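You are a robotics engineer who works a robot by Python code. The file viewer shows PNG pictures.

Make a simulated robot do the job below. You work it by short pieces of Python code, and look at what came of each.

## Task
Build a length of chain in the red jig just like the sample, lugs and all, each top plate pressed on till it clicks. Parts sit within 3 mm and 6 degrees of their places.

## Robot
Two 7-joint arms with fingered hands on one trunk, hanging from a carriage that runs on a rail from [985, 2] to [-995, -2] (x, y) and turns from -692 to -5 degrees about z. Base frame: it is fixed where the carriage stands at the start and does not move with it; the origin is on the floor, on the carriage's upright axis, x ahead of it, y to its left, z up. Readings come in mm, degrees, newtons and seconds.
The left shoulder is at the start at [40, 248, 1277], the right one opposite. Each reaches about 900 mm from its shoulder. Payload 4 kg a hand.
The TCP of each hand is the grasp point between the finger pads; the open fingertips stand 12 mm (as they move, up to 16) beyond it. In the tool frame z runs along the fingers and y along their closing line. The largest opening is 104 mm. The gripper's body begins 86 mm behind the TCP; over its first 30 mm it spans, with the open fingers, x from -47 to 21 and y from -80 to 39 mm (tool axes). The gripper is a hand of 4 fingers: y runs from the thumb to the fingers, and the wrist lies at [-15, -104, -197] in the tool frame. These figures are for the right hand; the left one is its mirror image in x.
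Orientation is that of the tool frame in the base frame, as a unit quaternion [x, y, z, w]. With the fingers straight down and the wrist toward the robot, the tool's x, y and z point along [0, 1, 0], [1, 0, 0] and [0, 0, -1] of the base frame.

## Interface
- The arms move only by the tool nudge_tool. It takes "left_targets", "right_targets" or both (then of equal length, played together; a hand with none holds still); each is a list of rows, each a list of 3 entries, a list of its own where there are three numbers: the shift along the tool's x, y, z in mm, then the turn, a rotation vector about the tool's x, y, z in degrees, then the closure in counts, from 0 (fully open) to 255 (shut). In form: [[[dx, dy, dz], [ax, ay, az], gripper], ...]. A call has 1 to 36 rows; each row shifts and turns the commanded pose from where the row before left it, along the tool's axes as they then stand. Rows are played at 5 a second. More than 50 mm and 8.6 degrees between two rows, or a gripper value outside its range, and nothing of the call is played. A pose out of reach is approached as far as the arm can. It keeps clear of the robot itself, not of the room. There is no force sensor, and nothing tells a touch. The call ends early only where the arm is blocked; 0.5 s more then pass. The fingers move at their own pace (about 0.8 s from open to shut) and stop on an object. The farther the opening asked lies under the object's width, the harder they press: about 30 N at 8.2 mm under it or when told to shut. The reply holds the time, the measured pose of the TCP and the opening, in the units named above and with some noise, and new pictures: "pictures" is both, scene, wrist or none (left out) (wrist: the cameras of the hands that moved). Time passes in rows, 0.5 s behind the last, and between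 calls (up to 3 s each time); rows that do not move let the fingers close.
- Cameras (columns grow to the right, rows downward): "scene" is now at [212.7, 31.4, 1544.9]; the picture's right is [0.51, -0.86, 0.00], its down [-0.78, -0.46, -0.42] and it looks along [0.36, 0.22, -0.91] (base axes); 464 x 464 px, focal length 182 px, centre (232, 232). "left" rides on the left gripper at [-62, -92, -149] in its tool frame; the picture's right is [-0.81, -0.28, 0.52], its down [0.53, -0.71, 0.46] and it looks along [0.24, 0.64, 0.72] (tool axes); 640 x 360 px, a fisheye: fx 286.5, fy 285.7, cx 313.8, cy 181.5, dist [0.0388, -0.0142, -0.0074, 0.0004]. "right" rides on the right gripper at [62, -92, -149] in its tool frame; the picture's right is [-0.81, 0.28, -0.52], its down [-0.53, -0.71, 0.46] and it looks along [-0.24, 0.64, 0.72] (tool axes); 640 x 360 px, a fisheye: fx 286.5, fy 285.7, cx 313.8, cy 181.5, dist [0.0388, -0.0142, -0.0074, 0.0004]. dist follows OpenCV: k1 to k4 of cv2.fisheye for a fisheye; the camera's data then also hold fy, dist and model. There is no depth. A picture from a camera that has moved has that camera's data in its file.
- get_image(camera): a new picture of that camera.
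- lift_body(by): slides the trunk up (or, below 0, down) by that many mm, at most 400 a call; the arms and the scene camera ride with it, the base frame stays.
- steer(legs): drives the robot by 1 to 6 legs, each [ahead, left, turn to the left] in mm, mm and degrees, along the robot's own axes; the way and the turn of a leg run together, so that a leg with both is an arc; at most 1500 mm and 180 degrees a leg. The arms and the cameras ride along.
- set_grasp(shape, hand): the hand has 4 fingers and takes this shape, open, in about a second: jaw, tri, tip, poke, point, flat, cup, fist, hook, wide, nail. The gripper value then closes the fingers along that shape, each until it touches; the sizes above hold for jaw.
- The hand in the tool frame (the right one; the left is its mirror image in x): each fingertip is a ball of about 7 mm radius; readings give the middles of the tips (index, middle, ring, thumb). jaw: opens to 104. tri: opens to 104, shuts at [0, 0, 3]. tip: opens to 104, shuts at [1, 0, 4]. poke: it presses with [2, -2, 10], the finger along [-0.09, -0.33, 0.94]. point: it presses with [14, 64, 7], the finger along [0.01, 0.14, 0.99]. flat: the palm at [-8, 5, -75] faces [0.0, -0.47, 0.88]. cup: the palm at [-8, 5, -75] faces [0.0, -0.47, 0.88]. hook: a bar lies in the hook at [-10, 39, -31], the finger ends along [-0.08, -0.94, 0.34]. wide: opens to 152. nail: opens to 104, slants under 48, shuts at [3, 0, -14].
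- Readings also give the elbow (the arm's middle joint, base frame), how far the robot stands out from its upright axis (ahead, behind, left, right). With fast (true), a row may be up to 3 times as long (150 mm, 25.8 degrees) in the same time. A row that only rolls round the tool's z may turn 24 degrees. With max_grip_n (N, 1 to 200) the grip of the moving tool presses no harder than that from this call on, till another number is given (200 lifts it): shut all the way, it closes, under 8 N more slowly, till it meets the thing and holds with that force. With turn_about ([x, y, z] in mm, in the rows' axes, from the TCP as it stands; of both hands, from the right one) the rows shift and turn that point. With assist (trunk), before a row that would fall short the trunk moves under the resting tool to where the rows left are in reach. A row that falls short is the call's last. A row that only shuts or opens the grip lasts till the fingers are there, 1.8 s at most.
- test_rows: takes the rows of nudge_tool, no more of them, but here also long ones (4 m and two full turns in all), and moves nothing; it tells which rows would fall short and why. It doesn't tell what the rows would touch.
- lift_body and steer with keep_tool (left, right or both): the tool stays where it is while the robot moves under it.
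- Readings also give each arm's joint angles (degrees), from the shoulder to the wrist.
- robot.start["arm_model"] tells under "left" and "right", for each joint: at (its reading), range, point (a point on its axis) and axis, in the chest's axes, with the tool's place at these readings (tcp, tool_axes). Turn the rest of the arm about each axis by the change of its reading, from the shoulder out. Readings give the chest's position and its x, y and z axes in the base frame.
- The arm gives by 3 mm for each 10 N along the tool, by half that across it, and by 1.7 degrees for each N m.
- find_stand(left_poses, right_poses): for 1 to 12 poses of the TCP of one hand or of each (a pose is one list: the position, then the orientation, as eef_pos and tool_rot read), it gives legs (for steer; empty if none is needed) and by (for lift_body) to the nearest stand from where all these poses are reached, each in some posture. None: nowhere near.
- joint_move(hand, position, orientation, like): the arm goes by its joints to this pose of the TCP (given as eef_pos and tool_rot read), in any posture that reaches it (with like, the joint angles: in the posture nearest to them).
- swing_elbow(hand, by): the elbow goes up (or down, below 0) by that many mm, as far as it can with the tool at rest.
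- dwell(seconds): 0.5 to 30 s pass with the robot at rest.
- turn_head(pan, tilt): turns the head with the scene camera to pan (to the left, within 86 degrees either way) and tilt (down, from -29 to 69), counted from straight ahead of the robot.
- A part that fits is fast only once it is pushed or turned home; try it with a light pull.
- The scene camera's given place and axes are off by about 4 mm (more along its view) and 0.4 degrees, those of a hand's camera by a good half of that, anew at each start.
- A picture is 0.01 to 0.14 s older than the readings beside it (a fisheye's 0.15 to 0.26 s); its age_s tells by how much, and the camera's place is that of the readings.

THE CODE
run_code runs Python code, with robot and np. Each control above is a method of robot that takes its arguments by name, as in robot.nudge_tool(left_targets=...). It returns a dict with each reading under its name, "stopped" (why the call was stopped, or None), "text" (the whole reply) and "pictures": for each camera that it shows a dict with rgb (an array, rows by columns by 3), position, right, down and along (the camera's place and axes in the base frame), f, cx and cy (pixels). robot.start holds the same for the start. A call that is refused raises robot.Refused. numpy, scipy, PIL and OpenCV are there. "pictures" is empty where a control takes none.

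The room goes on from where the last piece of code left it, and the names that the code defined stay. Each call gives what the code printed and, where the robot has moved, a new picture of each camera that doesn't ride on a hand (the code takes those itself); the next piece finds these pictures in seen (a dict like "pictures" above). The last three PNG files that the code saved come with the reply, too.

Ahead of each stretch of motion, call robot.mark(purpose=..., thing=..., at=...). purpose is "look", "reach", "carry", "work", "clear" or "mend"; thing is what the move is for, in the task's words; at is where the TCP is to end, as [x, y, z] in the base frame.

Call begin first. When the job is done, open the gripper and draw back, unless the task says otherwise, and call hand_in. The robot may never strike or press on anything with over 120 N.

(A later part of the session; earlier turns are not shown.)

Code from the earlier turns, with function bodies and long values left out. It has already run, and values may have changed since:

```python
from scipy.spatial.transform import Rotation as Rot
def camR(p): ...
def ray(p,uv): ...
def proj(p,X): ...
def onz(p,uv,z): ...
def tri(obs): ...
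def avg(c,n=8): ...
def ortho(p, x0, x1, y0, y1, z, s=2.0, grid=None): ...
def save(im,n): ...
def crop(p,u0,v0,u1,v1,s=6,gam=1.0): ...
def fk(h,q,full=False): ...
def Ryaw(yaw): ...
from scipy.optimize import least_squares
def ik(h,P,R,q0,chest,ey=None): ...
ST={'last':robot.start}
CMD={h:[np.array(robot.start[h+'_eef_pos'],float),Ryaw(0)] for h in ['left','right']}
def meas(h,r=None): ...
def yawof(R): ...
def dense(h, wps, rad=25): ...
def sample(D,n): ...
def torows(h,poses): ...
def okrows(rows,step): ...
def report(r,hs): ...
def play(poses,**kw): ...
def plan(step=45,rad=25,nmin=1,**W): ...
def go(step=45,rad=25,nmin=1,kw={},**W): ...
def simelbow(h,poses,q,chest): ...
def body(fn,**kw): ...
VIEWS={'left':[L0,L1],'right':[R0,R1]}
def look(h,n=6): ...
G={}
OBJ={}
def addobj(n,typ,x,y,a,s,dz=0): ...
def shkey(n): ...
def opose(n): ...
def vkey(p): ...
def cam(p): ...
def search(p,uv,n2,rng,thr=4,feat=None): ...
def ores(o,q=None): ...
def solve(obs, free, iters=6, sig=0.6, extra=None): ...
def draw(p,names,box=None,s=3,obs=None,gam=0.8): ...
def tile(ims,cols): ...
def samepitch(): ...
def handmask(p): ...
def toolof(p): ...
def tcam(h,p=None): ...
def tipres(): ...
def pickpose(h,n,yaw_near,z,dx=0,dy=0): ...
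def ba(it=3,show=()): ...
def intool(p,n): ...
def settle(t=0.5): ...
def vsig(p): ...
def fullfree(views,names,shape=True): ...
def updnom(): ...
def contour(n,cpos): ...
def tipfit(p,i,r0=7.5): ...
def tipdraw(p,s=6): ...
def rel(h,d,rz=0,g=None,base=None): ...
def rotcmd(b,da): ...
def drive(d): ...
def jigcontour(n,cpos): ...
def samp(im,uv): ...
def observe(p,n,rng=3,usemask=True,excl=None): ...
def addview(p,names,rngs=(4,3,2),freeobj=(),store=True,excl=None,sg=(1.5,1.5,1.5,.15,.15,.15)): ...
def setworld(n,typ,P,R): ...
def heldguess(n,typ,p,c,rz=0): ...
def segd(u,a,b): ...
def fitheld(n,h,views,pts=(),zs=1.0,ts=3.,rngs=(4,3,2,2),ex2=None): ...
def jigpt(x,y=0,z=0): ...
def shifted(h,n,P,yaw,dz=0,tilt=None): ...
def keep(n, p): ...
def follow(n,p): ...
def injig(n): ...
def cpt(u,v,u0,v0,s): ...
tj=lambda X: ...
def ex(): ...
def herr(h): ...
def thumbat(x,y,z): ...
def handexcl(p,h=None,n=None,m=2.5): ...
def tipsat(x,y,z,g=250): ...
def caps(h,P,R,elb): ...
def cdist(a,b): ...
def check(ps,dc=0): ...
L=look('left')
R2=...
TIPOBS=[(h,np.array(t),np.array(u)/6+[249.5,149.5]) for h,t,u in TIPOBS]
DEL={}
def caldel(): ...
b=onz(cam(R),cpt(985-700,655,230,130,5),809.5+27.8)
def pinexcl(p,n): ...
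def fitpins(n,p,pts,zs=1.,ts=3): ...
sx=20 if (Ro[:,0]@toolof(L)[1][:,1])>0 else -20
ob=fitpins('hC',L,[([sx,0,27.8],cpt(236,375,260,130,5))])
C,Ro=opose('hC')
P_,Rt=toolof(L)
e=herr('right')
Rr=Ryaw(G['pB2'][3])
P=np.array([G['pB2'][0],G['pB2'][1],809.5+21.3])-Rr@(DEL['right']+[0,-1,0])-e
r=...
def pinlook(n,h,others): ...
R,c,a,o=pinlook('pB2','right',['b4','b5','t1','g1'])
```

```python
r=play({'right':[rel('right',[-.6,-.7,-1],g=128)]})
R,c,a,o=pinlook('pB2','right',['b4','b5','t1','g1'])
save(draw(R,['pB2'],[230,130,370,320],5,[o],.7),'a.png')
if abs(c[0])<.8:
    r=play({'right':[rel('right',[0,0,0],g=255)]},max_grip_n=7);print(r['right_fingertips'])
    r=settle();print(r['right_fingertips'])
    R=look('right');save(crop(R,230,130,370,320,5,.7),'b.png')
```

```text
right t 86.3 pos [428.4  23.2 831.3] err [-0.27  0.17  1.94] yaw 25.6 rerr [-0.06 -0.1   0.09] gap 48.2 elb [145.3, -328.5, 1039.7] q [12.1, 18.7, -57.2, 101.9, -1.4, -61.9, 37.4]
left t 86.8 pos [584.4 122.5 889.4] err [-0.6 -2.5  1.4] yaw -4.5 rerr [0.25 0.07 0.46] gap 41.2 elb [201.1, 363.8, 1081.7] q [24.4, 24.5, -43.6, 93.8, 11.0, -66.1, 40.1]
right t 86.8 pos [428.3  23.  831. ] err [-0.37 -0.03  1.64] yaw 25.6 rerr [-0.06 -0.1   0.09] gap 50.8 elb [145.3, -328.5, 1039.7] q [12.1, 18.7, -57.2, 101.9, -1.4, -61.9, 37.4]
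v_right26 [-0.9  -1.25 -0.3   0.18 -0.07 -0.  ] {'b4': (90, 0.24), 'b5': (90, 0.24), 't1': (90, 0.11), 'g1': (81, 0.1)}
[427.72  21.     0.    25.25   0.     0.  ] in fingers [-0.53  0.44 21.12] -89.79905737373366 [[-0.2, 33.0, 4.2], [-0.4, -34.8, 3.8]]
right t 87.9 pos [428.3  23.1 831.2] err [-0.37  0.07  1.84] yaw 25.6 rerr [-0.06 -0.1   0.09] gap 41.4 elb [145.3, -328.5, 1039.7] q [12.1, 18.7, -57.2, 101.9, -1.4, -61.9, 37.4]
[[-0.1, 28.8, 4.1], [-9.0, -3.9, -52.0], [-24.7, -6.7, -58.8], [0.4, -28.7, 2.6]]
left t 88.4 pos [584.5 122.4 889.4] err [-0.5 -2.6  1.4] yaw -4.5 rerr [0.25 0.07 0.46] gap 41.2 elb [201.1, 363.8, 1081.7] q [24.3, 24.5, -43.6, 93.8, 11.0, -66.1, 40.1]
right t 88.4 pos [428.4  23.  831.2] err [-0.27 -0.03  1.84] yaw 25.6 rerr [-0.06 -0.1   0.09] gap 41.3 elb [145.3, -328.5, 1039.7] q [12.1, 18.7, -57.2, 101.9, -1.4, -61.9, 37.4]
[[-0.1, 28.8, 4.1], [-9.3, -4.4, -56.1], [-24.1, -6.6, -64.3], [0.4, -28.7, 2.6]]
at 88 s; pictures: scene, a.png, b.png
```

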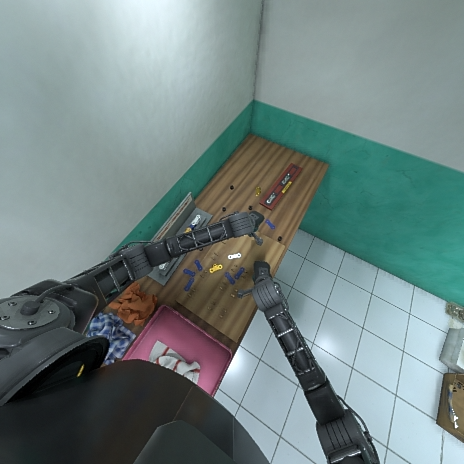

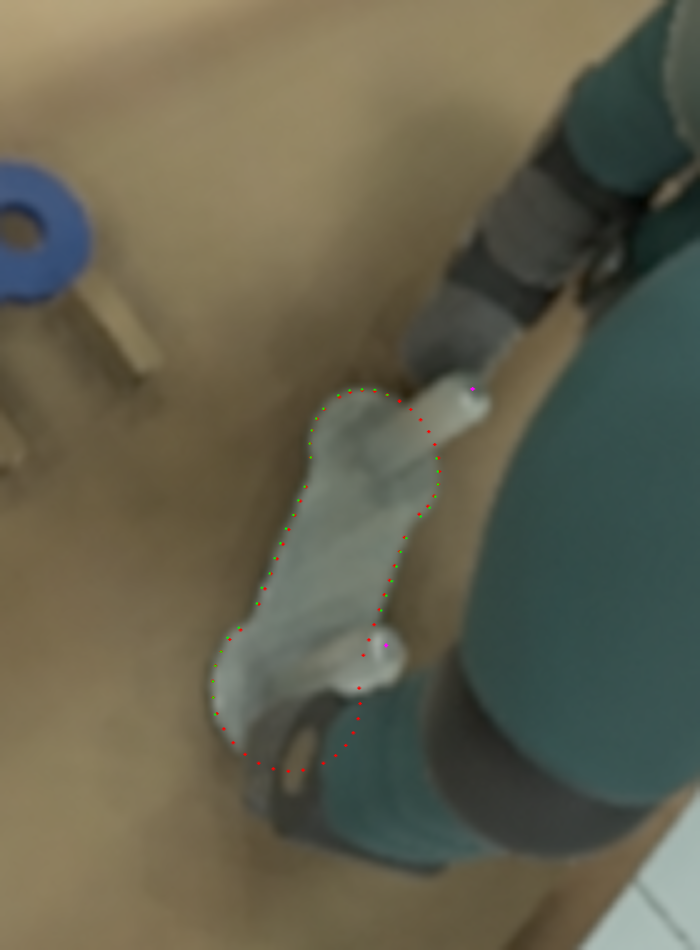

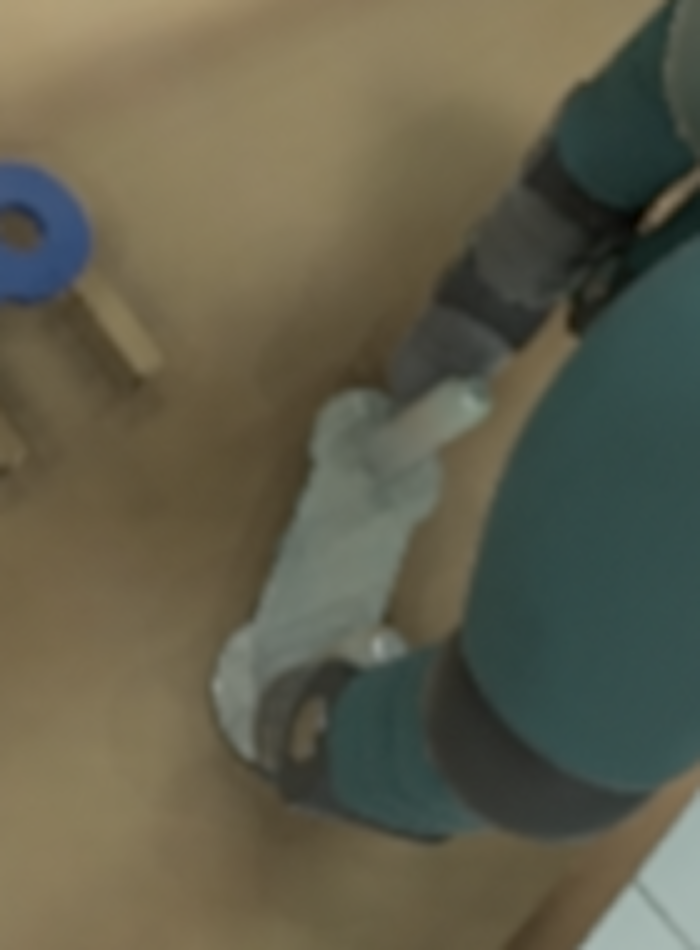

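```python
robot.mark(purpose='carry',thing='pin plates',at=[1068,122,838])
P,Rr=CMD['right']
r=play({'right':[(P+[0,0,4],Rr,255),(P+[0,0,13],Rr,255),(P+[-2,2,28],Ryaw(20),255),(P+[-6,5,42],Ryaw(12),255),(P+[-11,8,51],Ryaw(4),255),(P+[-15,10,55],Ryaw(-2),255),(P+[-16,10,56],Ryaw(-5),255)]})
print(r['right_finger_gap'])
if r['right_finger_gap']>38:
    r=drive(480)
    r=settle();L=look('left');R=look('right')
    addview(L,['jig'],rngs=(6,4,3,2));addview(R,['jig','r5','g2'],rngs=(6,4,3,2));follow('hC',L);print(injig('hC'))
    save(tile([draw(L,['hC','jig'],[0,0,640,360],2),draw(R,['jig','P1','P3'],[0,0,640,360],2)],1),'b.png')
```

```text
right t 90.2 pos [411.7  33.5 888.5] err [-0.97  0.47  3.14] yaw -4.8 rerr [-0.16  0.01  0.22] gap 40.9 elb [118.2, -261.9, 1026.2] q [6.6, 7.0, -55.2, 106.7, -22.5, -86.2, 59.2]
40.9
base [18.4, 1.4, 0.0] -> [509.9, -3.9, 0.0] [614.0, 94.0, 444.0, 335.0]
left t 93.2 pos [1076.4  124.8  887.9] err [-0.1  5.1 -0.1] yaw -4.5 rerr [0.17 0.15 0.46] gap 41.2 elb [694.6, 365.3, 1078.7] q [24.3, 24.4, -43.7, 93.7, 11.0, -66.0, 40.1]
right t 93.2 pos [903.   34.7 888. ] err [-1.17  6.97  2.64] yaw -4.6 rerr [-0.24  0.09  0.38] gap 41.0 elb [608.8, -259.4, 1024.8] q [6.7, 7.0, -55.2, 106.6, -22.4, -86.1, 59.1]
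left t 93.8 pos [1077.2  125.5  887.1] err [ 0.7  5.8 -0.9] yaw -4.5 rerr [0.25 0.07 0.46] gap 41.2 elb [694.6, 365.3, 1078.7] q [24.3, 24.5, -43.7, 93.7, 11.0, -66.0, 40.2]
right t 93.8 pos [903.8  35.  887.5] err [-0.37  7.27  2.14] yaw -4.6 rerr [-0.24  0.09  0.38] gap 41.0 elb [609.9, -261.3, 1027.2] q [6.7, 7.0, -55.2, 106.6, -22.4, -86.1, 59.1]
v_left24 [-0.18 -0.38  0.41  0.    0.01 -0.02] {'jig': (84, 0.11)}
v_right28 [-0.16  1.2   0.37 -0.01  0.02 -0.09] {'jig': (206, 0.11), 'g2': (81, 0.16)}
(array([128.56,   3.64,  52.03]), np.float64(-0.34660095122420387), array([-0.55,  1.2 ]))
at 94 s; pictures: scene, b.png
```

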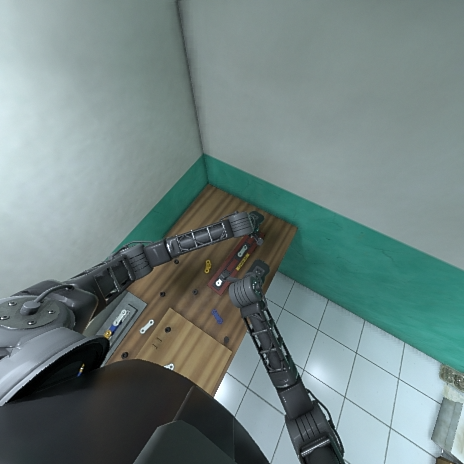

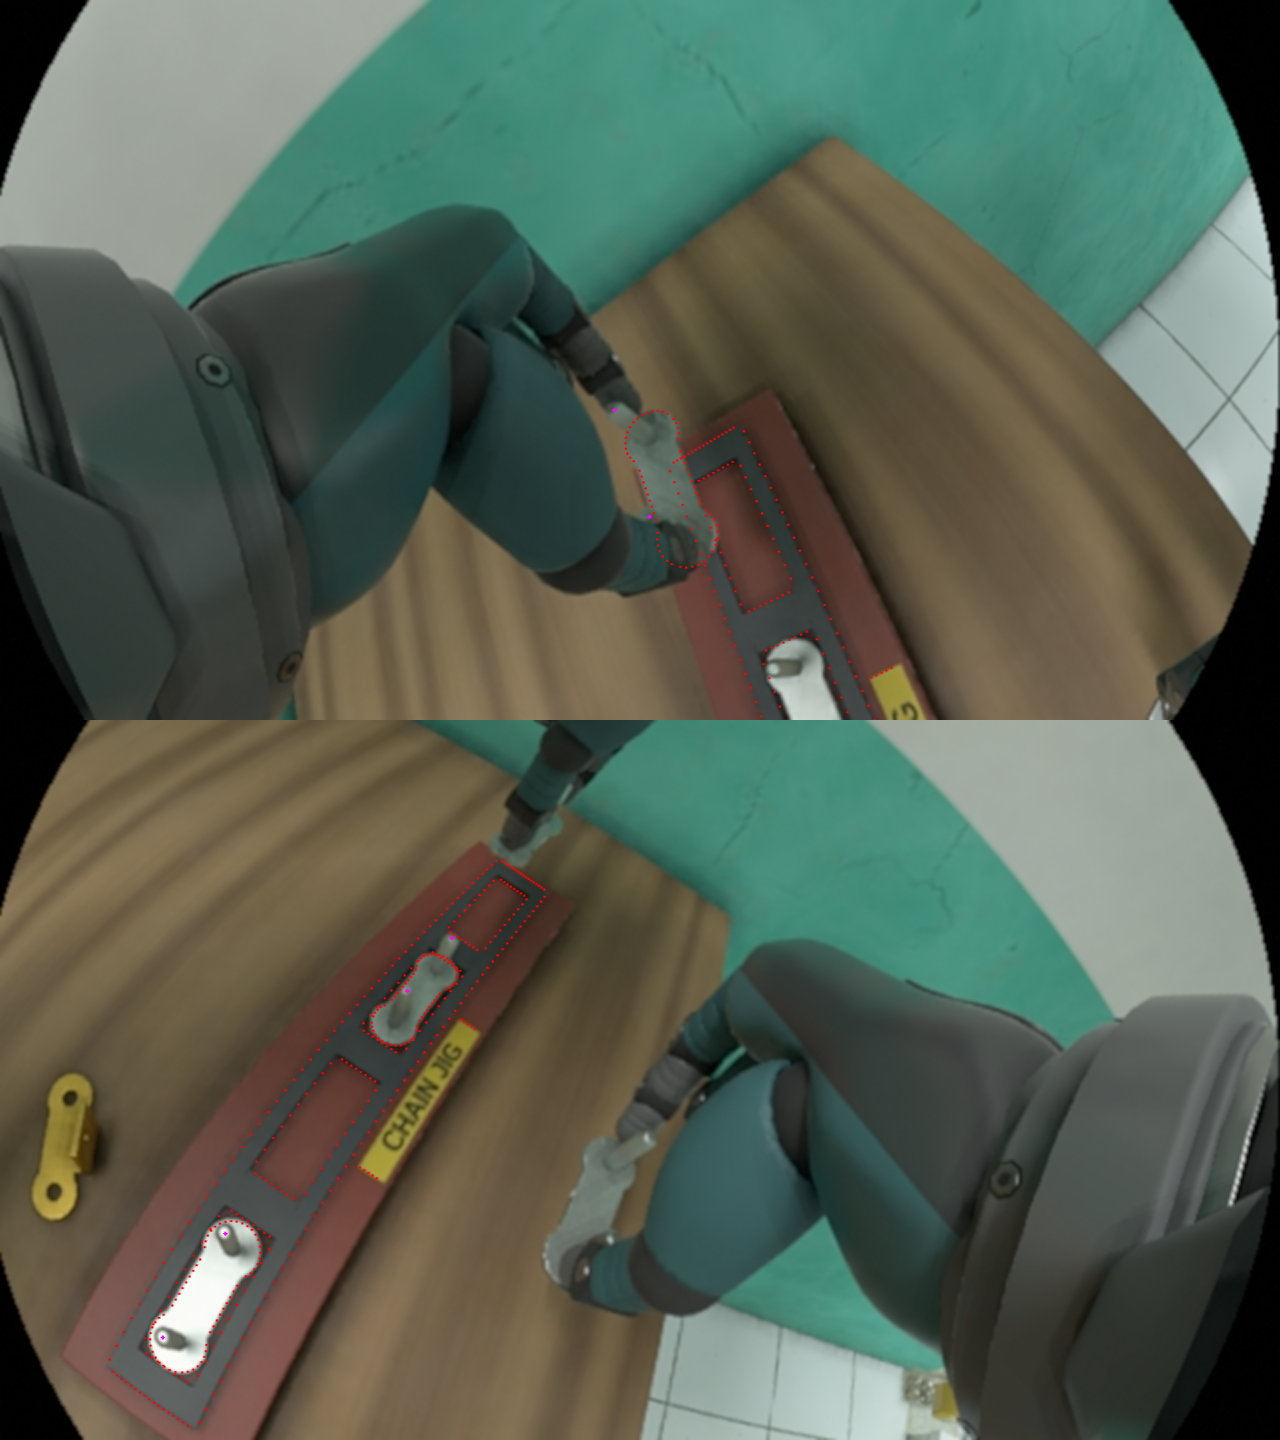

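```python
for h in CMD: CMD[h][0]=CMD[h][0]+[.5,7.3,0]
L['cmd'][0]=CMD['left'][0].copy();R['cmd'][0]=CMD['right'][0].copy()
def drive(d):
    r0=ST['last'];r=robot.steer(legs=[[d,0,0]]);ST['last']=r
    da=np.mean([yawof(meas(h,r)[1])-yawof(meas(h,r0)[1]) for h in CMD]);Rz=Rot.from_euler('z',da,degrees=True).as_matrix()
    m0=np.mean([meas(h,r0)[0] for h in CMD],0);m1=np.mean([meas(h,r)[0] for h in CMD],0);m1[2]=m0[2]
    for h in CMD: CMD[h]=[m1+Rz@(CMD[h][0]-m0),Rz@CMD[h][1]]
    print('chest',r['chest position'],r['stands out']);report(r,['left','right']);return r
ob=fitpins('hC',L,[]);keep('hC',L)
P,Rr=shifted('left','hC',jigpt(120),G['jig'][3],5.5)
r=go(step=16,left=[(P+[0,0,22],Rr,255),(P,Rr,255)])
r=settle();L=look('left');R=look('right')
addview(L,['jig']);addview(R,['jig']);follow('hC',L);ob=fitpins('hC',L,[],zs=.5,ts=1.5);print(injig('hC'))
save(np.hstack([draw(L,['hC','jig'],[290,180,400,320],7,ob,.7),draw(R,['hC','jig'],[190,20,300,160],7,None,.7)]),'a.png')
```

```text
hC [1076.54  125.32  866.69   -6.31   -1.32    1.13] [0.67 0.33 0.98 0.65 1.49 2.57] 36 0.1706895761153145 tool (array([ 0.77, -1.56, 21.11]), np.float64(-88.32007620350913))
left t 95.0 pos [1068.5  122.1  841.9] err [ 0.16 -1.72  0.59] yaw -3.6 rerr [0.17 0.32 0.16] gap 41.2 elb [687.3, 354.1, 1067.5] q [21.7, 22.6, -44.8, 88.7, 6.8, -60.7, 42.5]
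left t 95.5 pos [1068.6  122.   842.4] err [ 0.26 -1.82  1.09] yaw -3.6 rerr [0.25 0.23 0.16] gap 41.2 elb [687.3, 354.1, 1067.5] q [21.7, 22.6, -44.8, 88.7, 6.8, -60.7, 42.5]
right t 95.5 pos [903.9  35.  887.5] err [-0.77 -0.03  2.14] yaw -4.6 rerr [-0.24  0.09  0.38] gap 41.5 elb [609.9, -261.3, 1027.2] q [6.7, 7.0, -55.2, 106.6, -22.4, -86.1, 59.1]
v_left25 [-0.37  0.62 -1.24  0.01  0.06 -0.03] {'jig': (42, 0.09)}
v_right29 [-0.05  0.98  0.25  0.03 -0.04 -0.1 ] {'jig': (164, 0.08)}
hC [1068.09  121.8   820.62   -5.88   -1.5     1.26] [0.46 0.21 0.49 0.58 1.14 1.43] 36 0.1643934609196232 tool (array([ 0.73, -1.48, 21.06]), np.float64(-87.78917764981219))
(array([120.2 ,  -0.31,   6.12]), np.float64(-0.7648768548924494), array([-1.5 ,  1.26]))
at 96 s; pictures: scene, a.png
```

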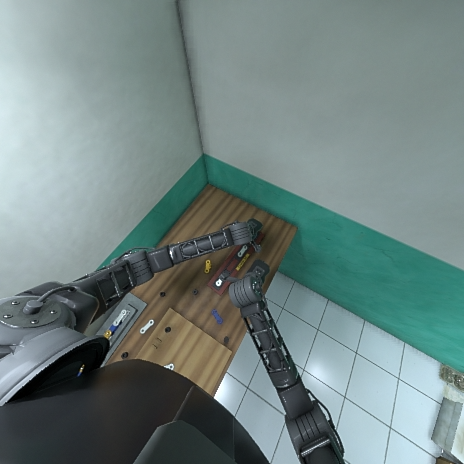

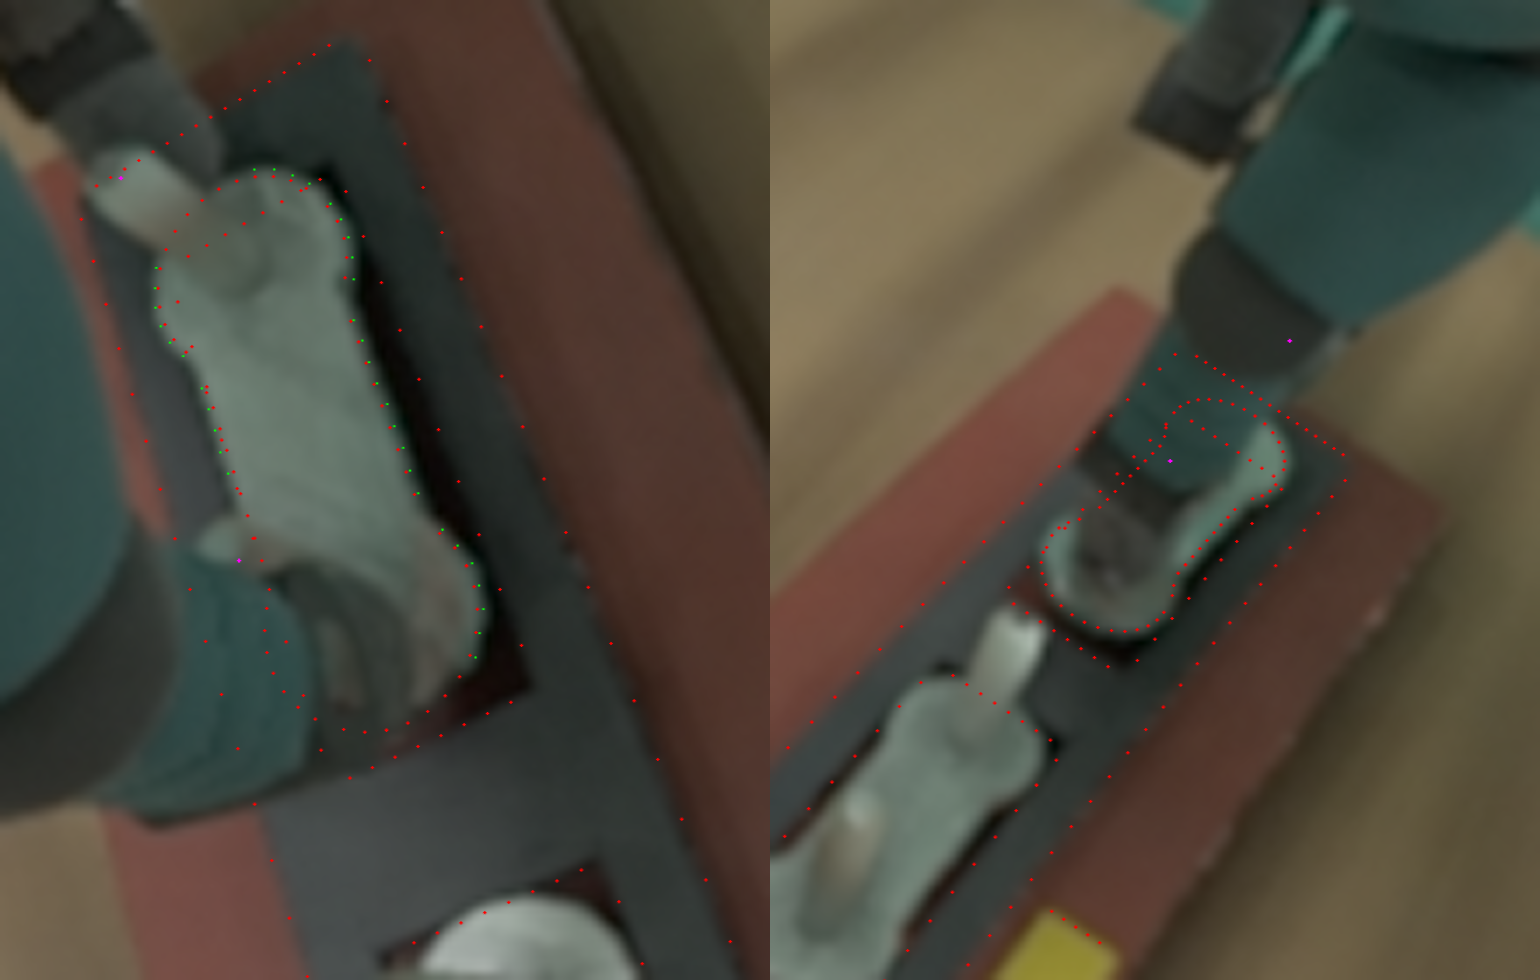

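```python
keep('hC',L)
P,Rr=shifted('left','hC',jigpt(120),G['jig'][3]-.3,0.)
r=play({'left':[(P+[0,0,3],Rr,255),(P,Rr,255)]})
r=settle();L=look('left');R=look('right')
addview(L,['jig']);addview(R,['jig']);follow('hC',L);ob=fitpins('hC',L,[],zs=.5,ts=1.5);c=injig('hC');print(c)
save(np.hstack([draw(L,['hC'],[290,180,400,320],7,ob,.7),draw(R,['hC'],[190,20,300,160],7,None,.7)]),'a.png')
if c[0][2]<1.3:
    robot.mark(purpose='clear',thing='pin plate',at=[1085,175,890])
    r=play({'left':[(P,Rr,122),(P,Rr,122),(P+[0,0,8],Rr,120),(P+[0,0,24],Rr,120)]})
    ps=plan(step=30,left=[(P+[5,12,50],Rr,120),((1085,175,890),Rr,120)],right=[((905,125,885),Ryaw(-5),255),((908,136,860),Ryaw(-5),255)])
    check(ps)
```

```text
left t 96.2 pos [1069.6  121.5  836.8] err [ 1.45 -2.65  1.61] yaw -3.2 rerr [ 0.16 -0.    0.11] gap 41.2 elb [683.2, 352.8, 1066.5] q [21.5, 22.2, -44.8, 87.8, 6.1, -60.1, 43.0]
left t 96.7 pos [1069.5  121.4  836.6] err [ 1.35 -2.75  1.41] yaw -3.2 rerr [ 0.24 -0.09  0.11] gap 41.2 elb [683.2, 352.8, 1066.5] q [21.5, 22.2, -44.8, 87.8, 6.1, -60.0, 43.1]
right t 96.7 pos [903.9  35.  887.4] err [-0.77 -0.03  2.04] yaw -4.6 rerr [-0.24  0.09  0.38] gap 41.5 elb [609.9, -261.3, 1027.2] q [6.7, 7.0, -55.2, 106.6, -22.4, -86.1, 59.1]
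v_left26 [-0.76  1.96  1.31  0.07  0.02 -0.04] {'jig': (42, 0.07)}
v_right30 [-0.2   1.02  0.18  0.03 -0.08 -0.1 ] {'jig': (166, 0.08)}
hC [1069.95  122.89  815.32   -5.25   -2.23    1.15] [0.53 0.21 0.5  0.6  1.24 1.44] 37 0.27178043657188744 tool (array([ 1.11, -0.56, 20.99]), np.float64(-87.87945187744708))
(array([121.96,   0.95,   0.82]), np.float64(-0.13345309164603236), array([-2.23,  1.15]))
left t 98.6 pos [1069.5  120.1  862.3] err [ 1.35 -4.05  3.11] yaw -3.2 rerr [ 0.16 -0.    0.11] gap 54.3 elb [684.0, 354.8, 1071.2] q [22.0, 22.9, -44.0, 91.4, 7.2, -63.6, 42.4]
left q [ 23.  29. -40.  94.  15. -63.  38.] elb [687.0, 391.0, 1089.0] max elbow y 391.0 ikerr 0.0
right q [ 11.  -8. -60.  85. -28. -82.  66.] elb [629.0, -177.0, 1040.0] max elbow y -177.0 ikerr 0.0
rows 6 clear [13. 17. 22. 21. 26. 32.]
every row is in reach
at 99 s; pictures: scene, a.png
```

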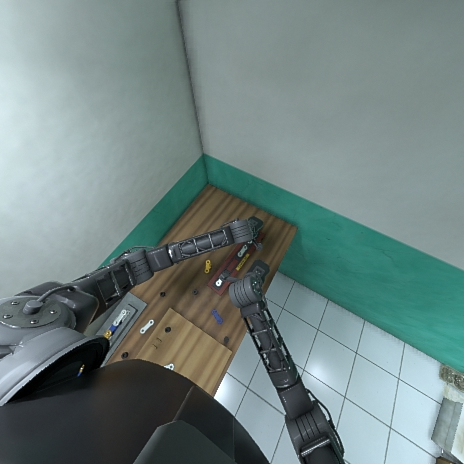

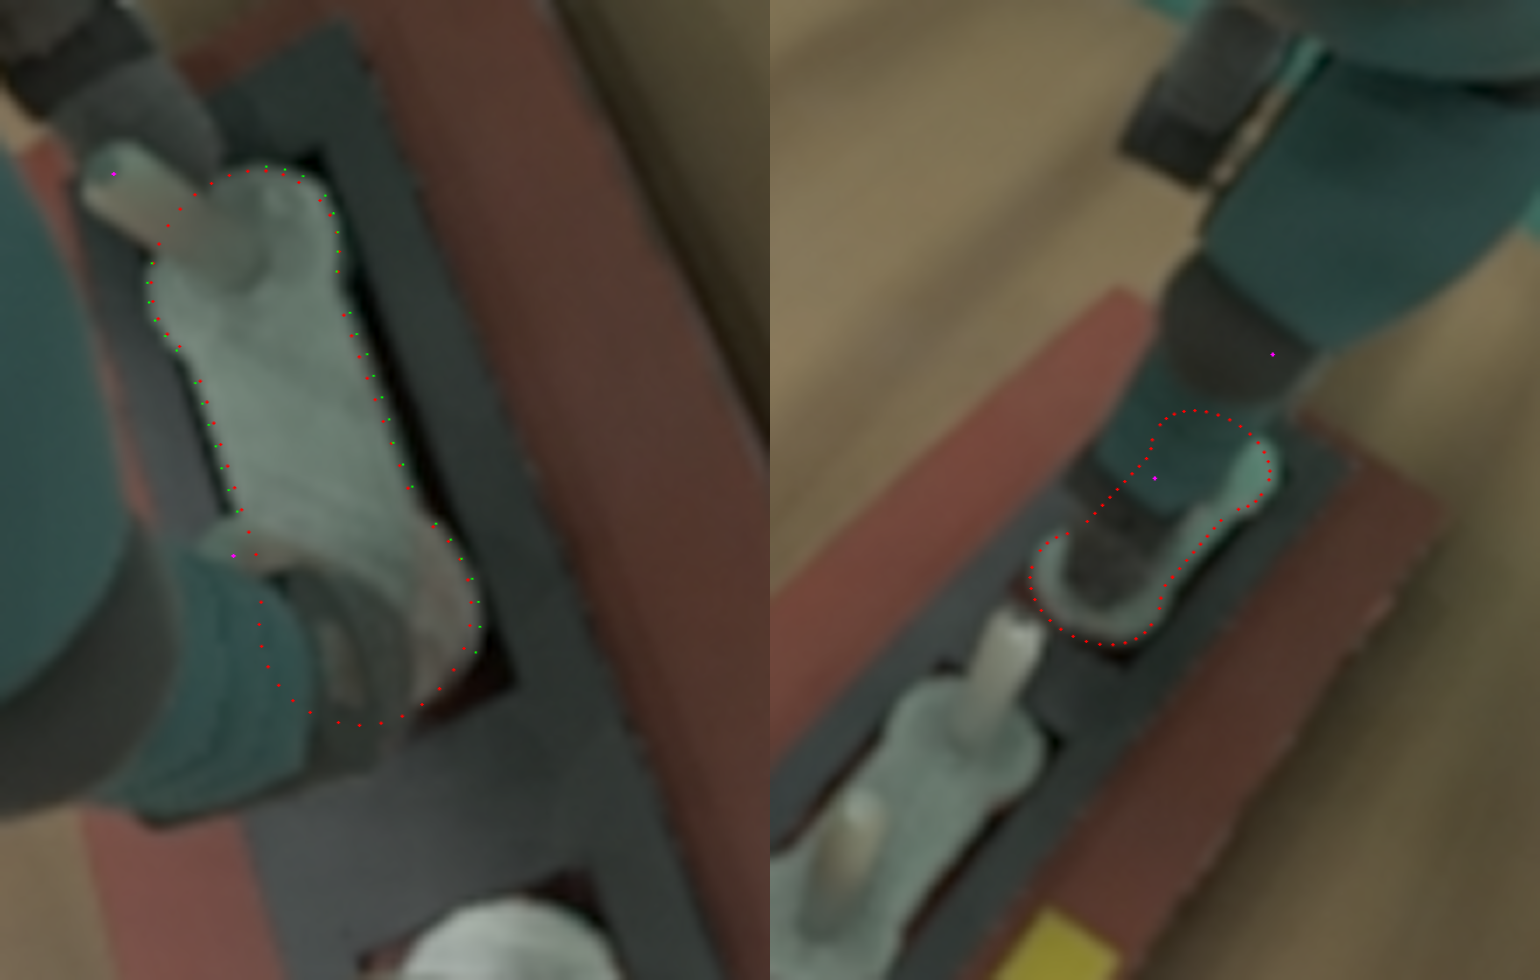

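```python
r=settle();L=look('left');R=look('right')
addview(L,['jig']);addview(R,['jig'])
setworld('P4','pin',jigpt(120),opose('jig')[1])
save(np.hstack([draw(L,['P4','jig'],[300,200,410,340],7,None,.6),draw(R,['P4','P3'],[200,50,290,160],8.5,None,.6)]),'a.png')
```

```text
left t 99.1 pos [1069.6  120.2  862. ] err [ 1.45 -3.95  2.81] yaw -3.2 rerr [ 0.16 -0.    0.11] gap 54.3 elb [684.0, 354.8, 1071.2] q [22.0, 22.9, -44.0, 91.3, 7.3, -63.6, 42.4]
right t 99.1 pos [903.9  34.9 887.5] err [-0.77 -0.13  2.14] yaw -4.6 rerr [-0.24  0.09  0.38] gap 41.5 elb [606.7, -264.4, 1025.9] q [6.7, 7.0, -55.2, 106.6, -22.4, -86.1, 59.1]
v_left27 [ 0.34  1.18  0.78  0.05 -0.03  0.01] {'jig': (48, 0.08)}
v_right31 [-0.15  1.07  0.22  0.03 -0.07 -0.1 ] {'jig': (168, 0.09)}
Traceback (most recent call last):
  File "code56", line 5, in <module>
    save(np.hstack([draw(L,['P4','jig'],[300,200,410,340],7,None,.6),draw(R,['P4','P3'],[200,50,290,160],8.5,None,.6)]),'a.png')
         ~~~~~~~~~^^^^^^^^^^^^^^^^^^^^^^^^^^^^^^^^^^^^^^^^^^^^^^^^^^^^^^^^^^^^^^^^^^^^^^^^^^^^^^^^^^^^^^^^^^^^^^^^^^^^^
ValueError: all the input array dimensions except for the concatenation axis must match exactly, but along dimension 0, the array at index 0 has size 980 and the array at index 1 has size 935
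at 99 s; pictures: scene
```

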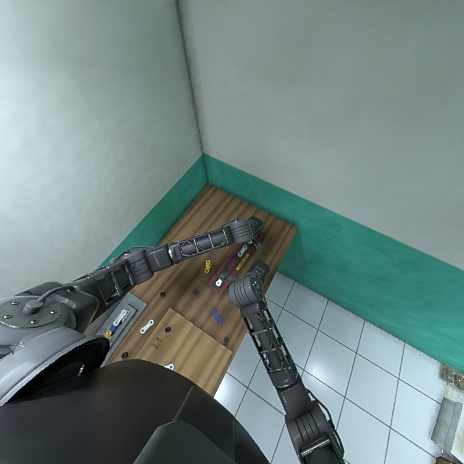

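```python
save(tile([draw(L,['P4'],[300,200,410,340],7,None,.6),draw(R,['P4','P3'],[200,50,290,160],8.5,None,.6)],2),'a.png')
```

```text
at 99 s; pictures: a.png
```

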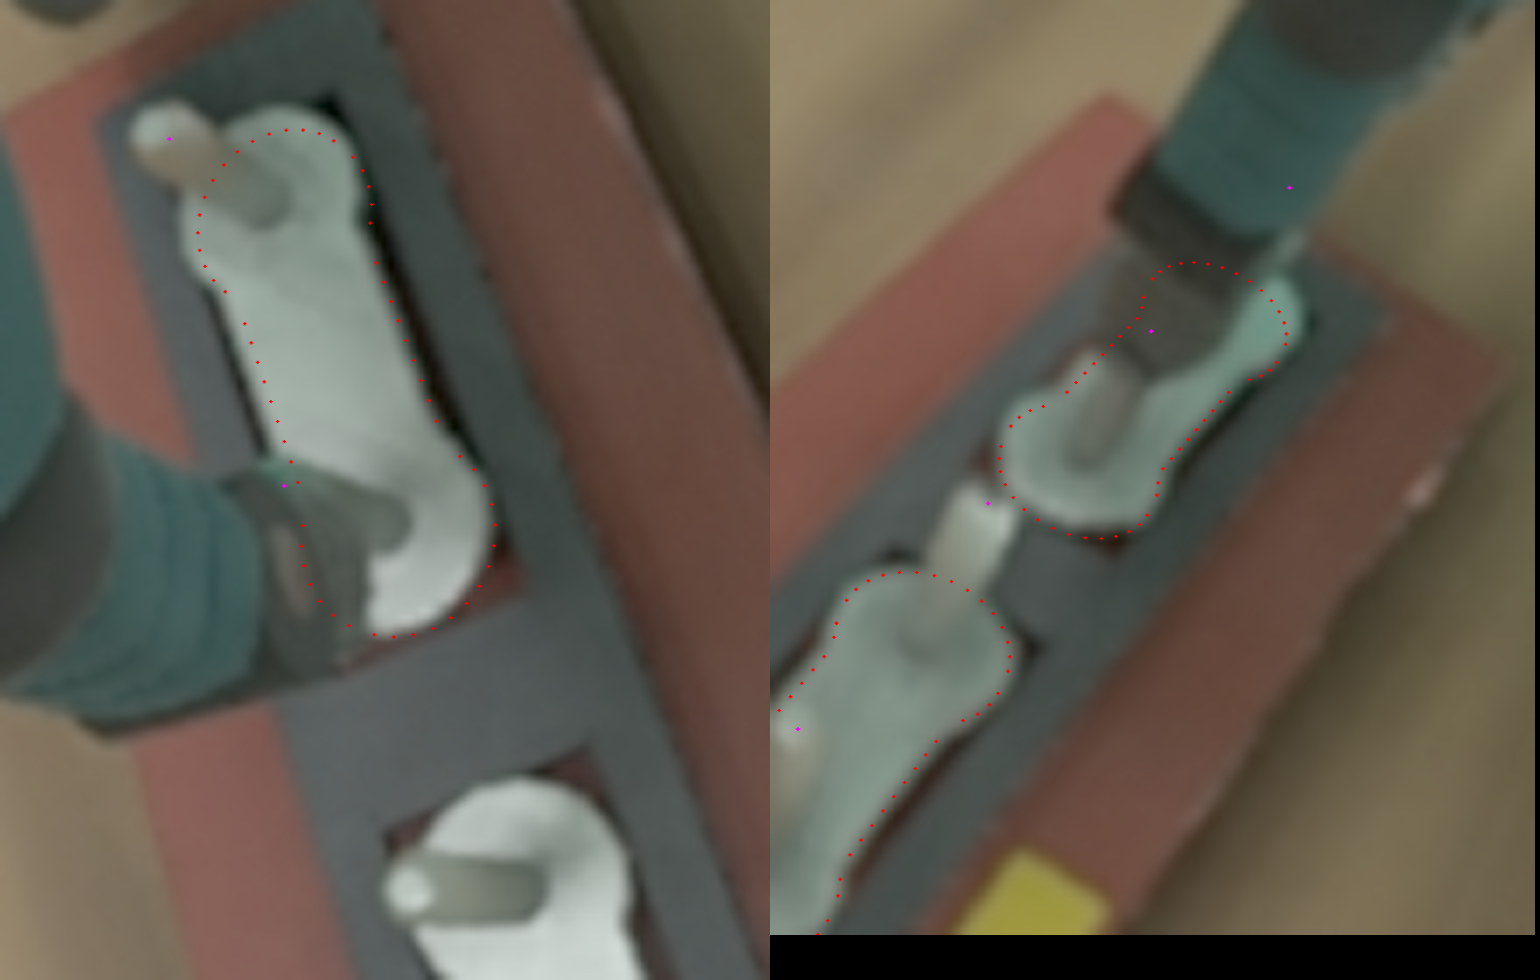

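```python
G['P4'][2]+=1;G['P4'][4]=-3;G['P4'][0]+=1.2
ob=fitpins('P4',L,[([20,0,27.8],cpt(158,125,300,200,7))],zs=.3,ts=1);print(injig('P4'))
P_,Rt=toolof(L);idx=tj(P_+Rt@(np.array(L['rd']['left_fingertips'][0])+DEL['left']));print('index in jig',idx)
C,Rj=opose('jig');P,Rr=CMD['left']
def idxat(x,y,z): return (P+Rj@(np.array([x,y,z])-idx),Rr,120)
x0=injig('P4')[0][0]+20+10.3
robot.mark(purpose='mend',thing='pin plate',at=[float(v) for v in idxat(149.5,0,17)[0]])
r=play({'left':[idxat(x0+2,0,30),idxat(x0+2,0,19),idxat(x0,0,17),idxat(x0-1,0,17),idxat(x0-2,0,17)]})
r=settle();L=look('left');R=look('right')
addview(L,['jig','P3']);addview(R,['jig'])
P_,Rt=toolof(L);print('index in jig',tj(P_+Rt@(np.array(L['rd']['left_fingertips'][0])+DEL['left'])))
setworld('P4','pin',jigpt(120),opose('jig')[1])
save(tile([draw(L,['P4'],[290,170,400,310],7,None,.6),draw(R,['P4','P3'],[200,50,290,160],8.5,None,.6)],2),'a.png')
```

```text
P4 [1069.73  122.54  815.54   -5.61   -2.44    0.5 ] [0.28 0.16 0.3  0.52 0.75 0.72] 43 0.21241037612187752 tool (array([ 1.84, -0.53, 44.3 ]), np.float64(-87.63588877560665))
(array([121.77,   0.57,   1.04]), np.float64(-0.4921682647399024), array([-2.44,  0.5 ]))
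index in jig [518.01  41.92 -11.1 ]
Traceback (most recent call last):
  File "code58", line 9, in <module>
    r=play({'left':[idxat(x0+2,0,30),idxat(x0+2,0,19),idxat(x0,0,17),idxat(x0-1,0,17),idxat(x0-2,0,17)]})
  File "code6", line 52, in play
    r=robot.nudge_tool(**args,pictures='none',**kw)
Refused: row 1 steps farther than a row can; nothing moved
at 99 s; pictures: scene
```

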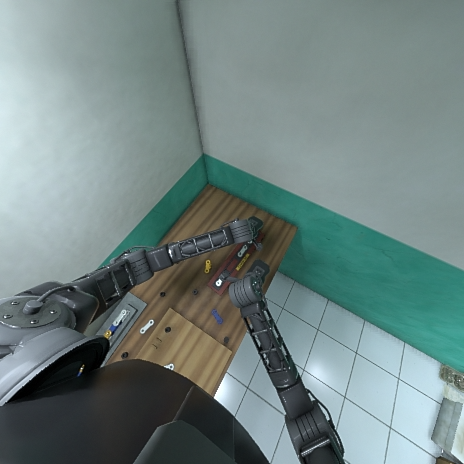

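```python
def tj(X): C,Rj=opose('jig');return Rj.T@(np.asarray(X)-C)
def tipin(p,i): P_,Rt=toolof(p);return tj(P_+Rt@(np.array(p['rd'][p['h']+'_fingertips'][i])+DEL[p['h']]))
_play=play
def play(poses,**kw):
    for h,ps in poses.items():
        for p,r_,g in ps: assert 785<p[2]<1250 and p[0]<1140 and p[1]<400,(h,p)
    return _play(poses,**kw)
idx=tipin(L,0);print(idx);assert abs(idx[0]-155)<8
Rj=opose('jig')[1];P,Rr=CMD['left']
r=play({'left':[idxat(x0+2,0,30),idxat(x0+2,0,19),idxat(x0,0,17),idxat(x0-1,0,17),idxat(x0-2.3,0,17)]})
r=settle();L=look('left');R=look('right')
addview(L,['jig','P3']);addview(R,['jig'])
print('index in jig',tipin(L,0))
setworld('P4','pin',jigpt(120),opose('jig')[1])
save(tile([draw(L,['P4'],[290,170,400,310],7,None,.6),draw(R,['P4','P3'],[200,50,290,160],8.5,None,.6)],2),'a.png')
```

```text
[155.82  -0.35  41.42]
left t 100.6 pos [1062.1  122.9  836. ] err [-0.07 -2.13  1.24] yaw -3.2 rerr [ 0.16 -0.    0.11] gap 54.3 elb [681.2, 353.7, 1065.3] q [20.4, 22.5, -44.4, 89.0, 5.6, -60.4, 43.2]
left t 101.1 pos [1062.   122.8  835.9] err [-0.17 -2.23  1.14] yaw -3.2 rerr [ 0.16 -0.    0.11] gap 54.3 elb [681.2, 353.7, 1065.3] q [20.4, 22.5, -44.4, 89.0, 5.6, -60.4, 43.2]
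right t 101.1 pos [904.   35.  887.5] err [-0.67 -0.03  2.14] yaw -4.6 rerr [-0.24  0.09  0.38] gap 41.5 elb [606.7, -264.4, 1025.9] q [6.7, 7.0, -55.2, 106.6, -22.4, -86.1, 59.1]
v_left28 [ 0.59  0.03  0.3  -0.   -0.04 -0.01] {'jig': (43, 0.08), 'P3': (14, 0.24)}
v_right32 [-0.15  0.99  0.12  0.03 -0.05 -0.09] {'jig': (162, 0.08)}
index in jig [149.2    0.73  16.85]
at 101 s; pictures: scene, a.png
```

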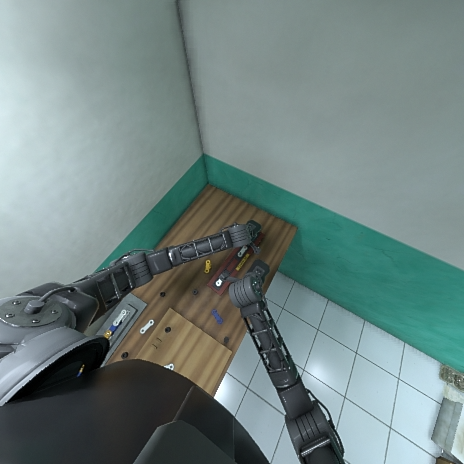

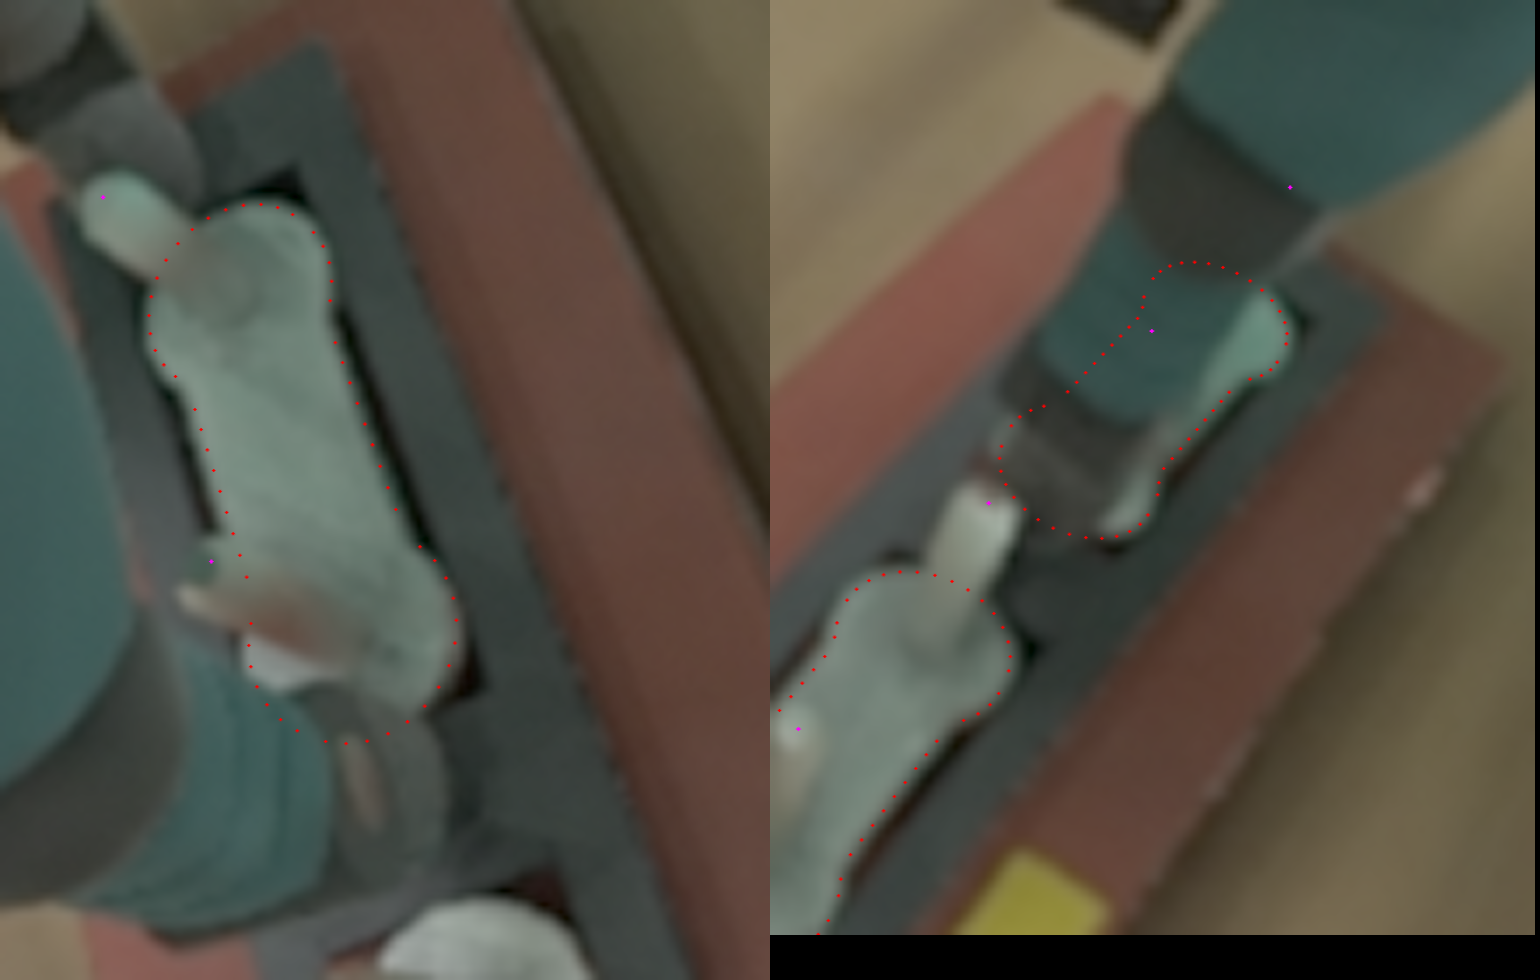

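```python
addview(R,['jig','P1','P3'],store=False)
heldguess('hB','pin',R,[-1.5,-.5,21.3],90)
C_,Ro=opose('hB');ob=fitpins('hB',R,[],zs=.5,ts=1.5);keep('hB',R)
Pl,Rl=CMD['left']
P,Rr=shifted('right','hB',jigpt(-40),G['jig'][3],6)
robot.mark(purpose='carry',thing='pin plate',at=[float(v) for v in P])
W=dict(left=[(Pl+[4,0,2],Rl,120),(Pl+[5,0,28],Rl,120),((1092,135,900),Rl,120)],right=[(P+[-1,-25,42],Rr,255),(P+[0,0,28],Rr,255),(P,Rr,255)])
ps=plan(step=22,rad=10,**W);check(ps)
r=play(ps)
r=settle();R=look('right');L=look('left')
addview(R,['jig','P1']);follow('hB',R);ob=fitpins('hB',R,[],zs=.5,ts=1.5);print(injig('hB'))
save(draw(R,['hB','jig','P1'],[200,120,380,360],5,ob,.7),'a.png')
```

```text
v_right32 [-0.38  0.81  0.08  0.05 -0.08 -0.09] {'jig': (164, 0.14), 'P1': (60, 0.28), 'P3': (59, 0.27)}
hB [904.54  33.22 866.02  -4.84   0.45   0.2 ] [0.41 0.24 0.49 0.6  1.01 1.43] 38 0.16237540701355546 tool (array([-2.09, -0.98, 21.3 ]), np.float64(-89.92054876157016))
left q [ 25.  24. -42.  92.  12. -66.  39.] elb [703.0, 363.0, 1084.0] max elbow y 363.0 ikerr 0.0
right q [ 11.  -8. -60.  82. -28. -80.  68.] elb [629.0, -174.0, 1041.0] max elbow y -174.0 ikerr 0.0
rows 8 clear [-4. -5.  0.  2. -2.  5. 23. 32.]
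every row is in reach
left t 103.1 pos [1090.7  132.5  901.2] err [-1.3 -2.5  1.2] yaw -3.2 rerr [0.17 0.16 0.11] gap 54.3 elb [707.0, 363.2, 1084.6] q [26.0, 24.0, -42.5, 92.6, 11.9, -67.2, 39.7]
right t 103.1 pos [906.2 137.9 841.1] err [-2.49 -0.32  1.25] yaw -4.6 rerr [-0.25 -0.07  0.66] gap 41.5 elb [683.0, -199.2, 1049.4] q [21.5, -3.3, -71.6, 82.6, -16.7, -84.0, 77.3]
left t 103.6 pos [1090.7  132.6  901.3] err [-1.3 -2.4  1.3] yaw -3.2 rerr [ 0.16 -0.    0.11] gap 54.3 elb [707.0, 363.2, 1084.6] q [26.0, 24.0, -42.5, 92.6, 11.8, -67.2, 39.7]
right t 103.6 pos [906.2 137.8 841.6] err [-2.49 -0.42  1.75] yaw -4.6 rerr [-0.24  0.09  0.66] gap 41.5 elb [683.0, -199.2, 1049.4] q [21.4, -3.3, -71.5, 82.7, -16.7, -84.0, 77.2]
v_right33 [-0.43  0.91 -0.03  0.03 -0.05 -0.11] {'jig': (91, 0.12), 'P1': (19, 0.39)}
hB [906.26 136.34 820.43  -4.86   0.86   0.3 ] [0.41 0.24 0.49 0.57 1.   1.42] 38 0.14794463812378478 tool (array([-2.11, -0.91, 21.29]), np.float64(-89.88440025353412))
(array([-42.28,  -0.27,   5.92]), np.float64(0.2550270413938165), array([0.86, 0.3 ]))
at 104 s; pictures: scene, a.png
```

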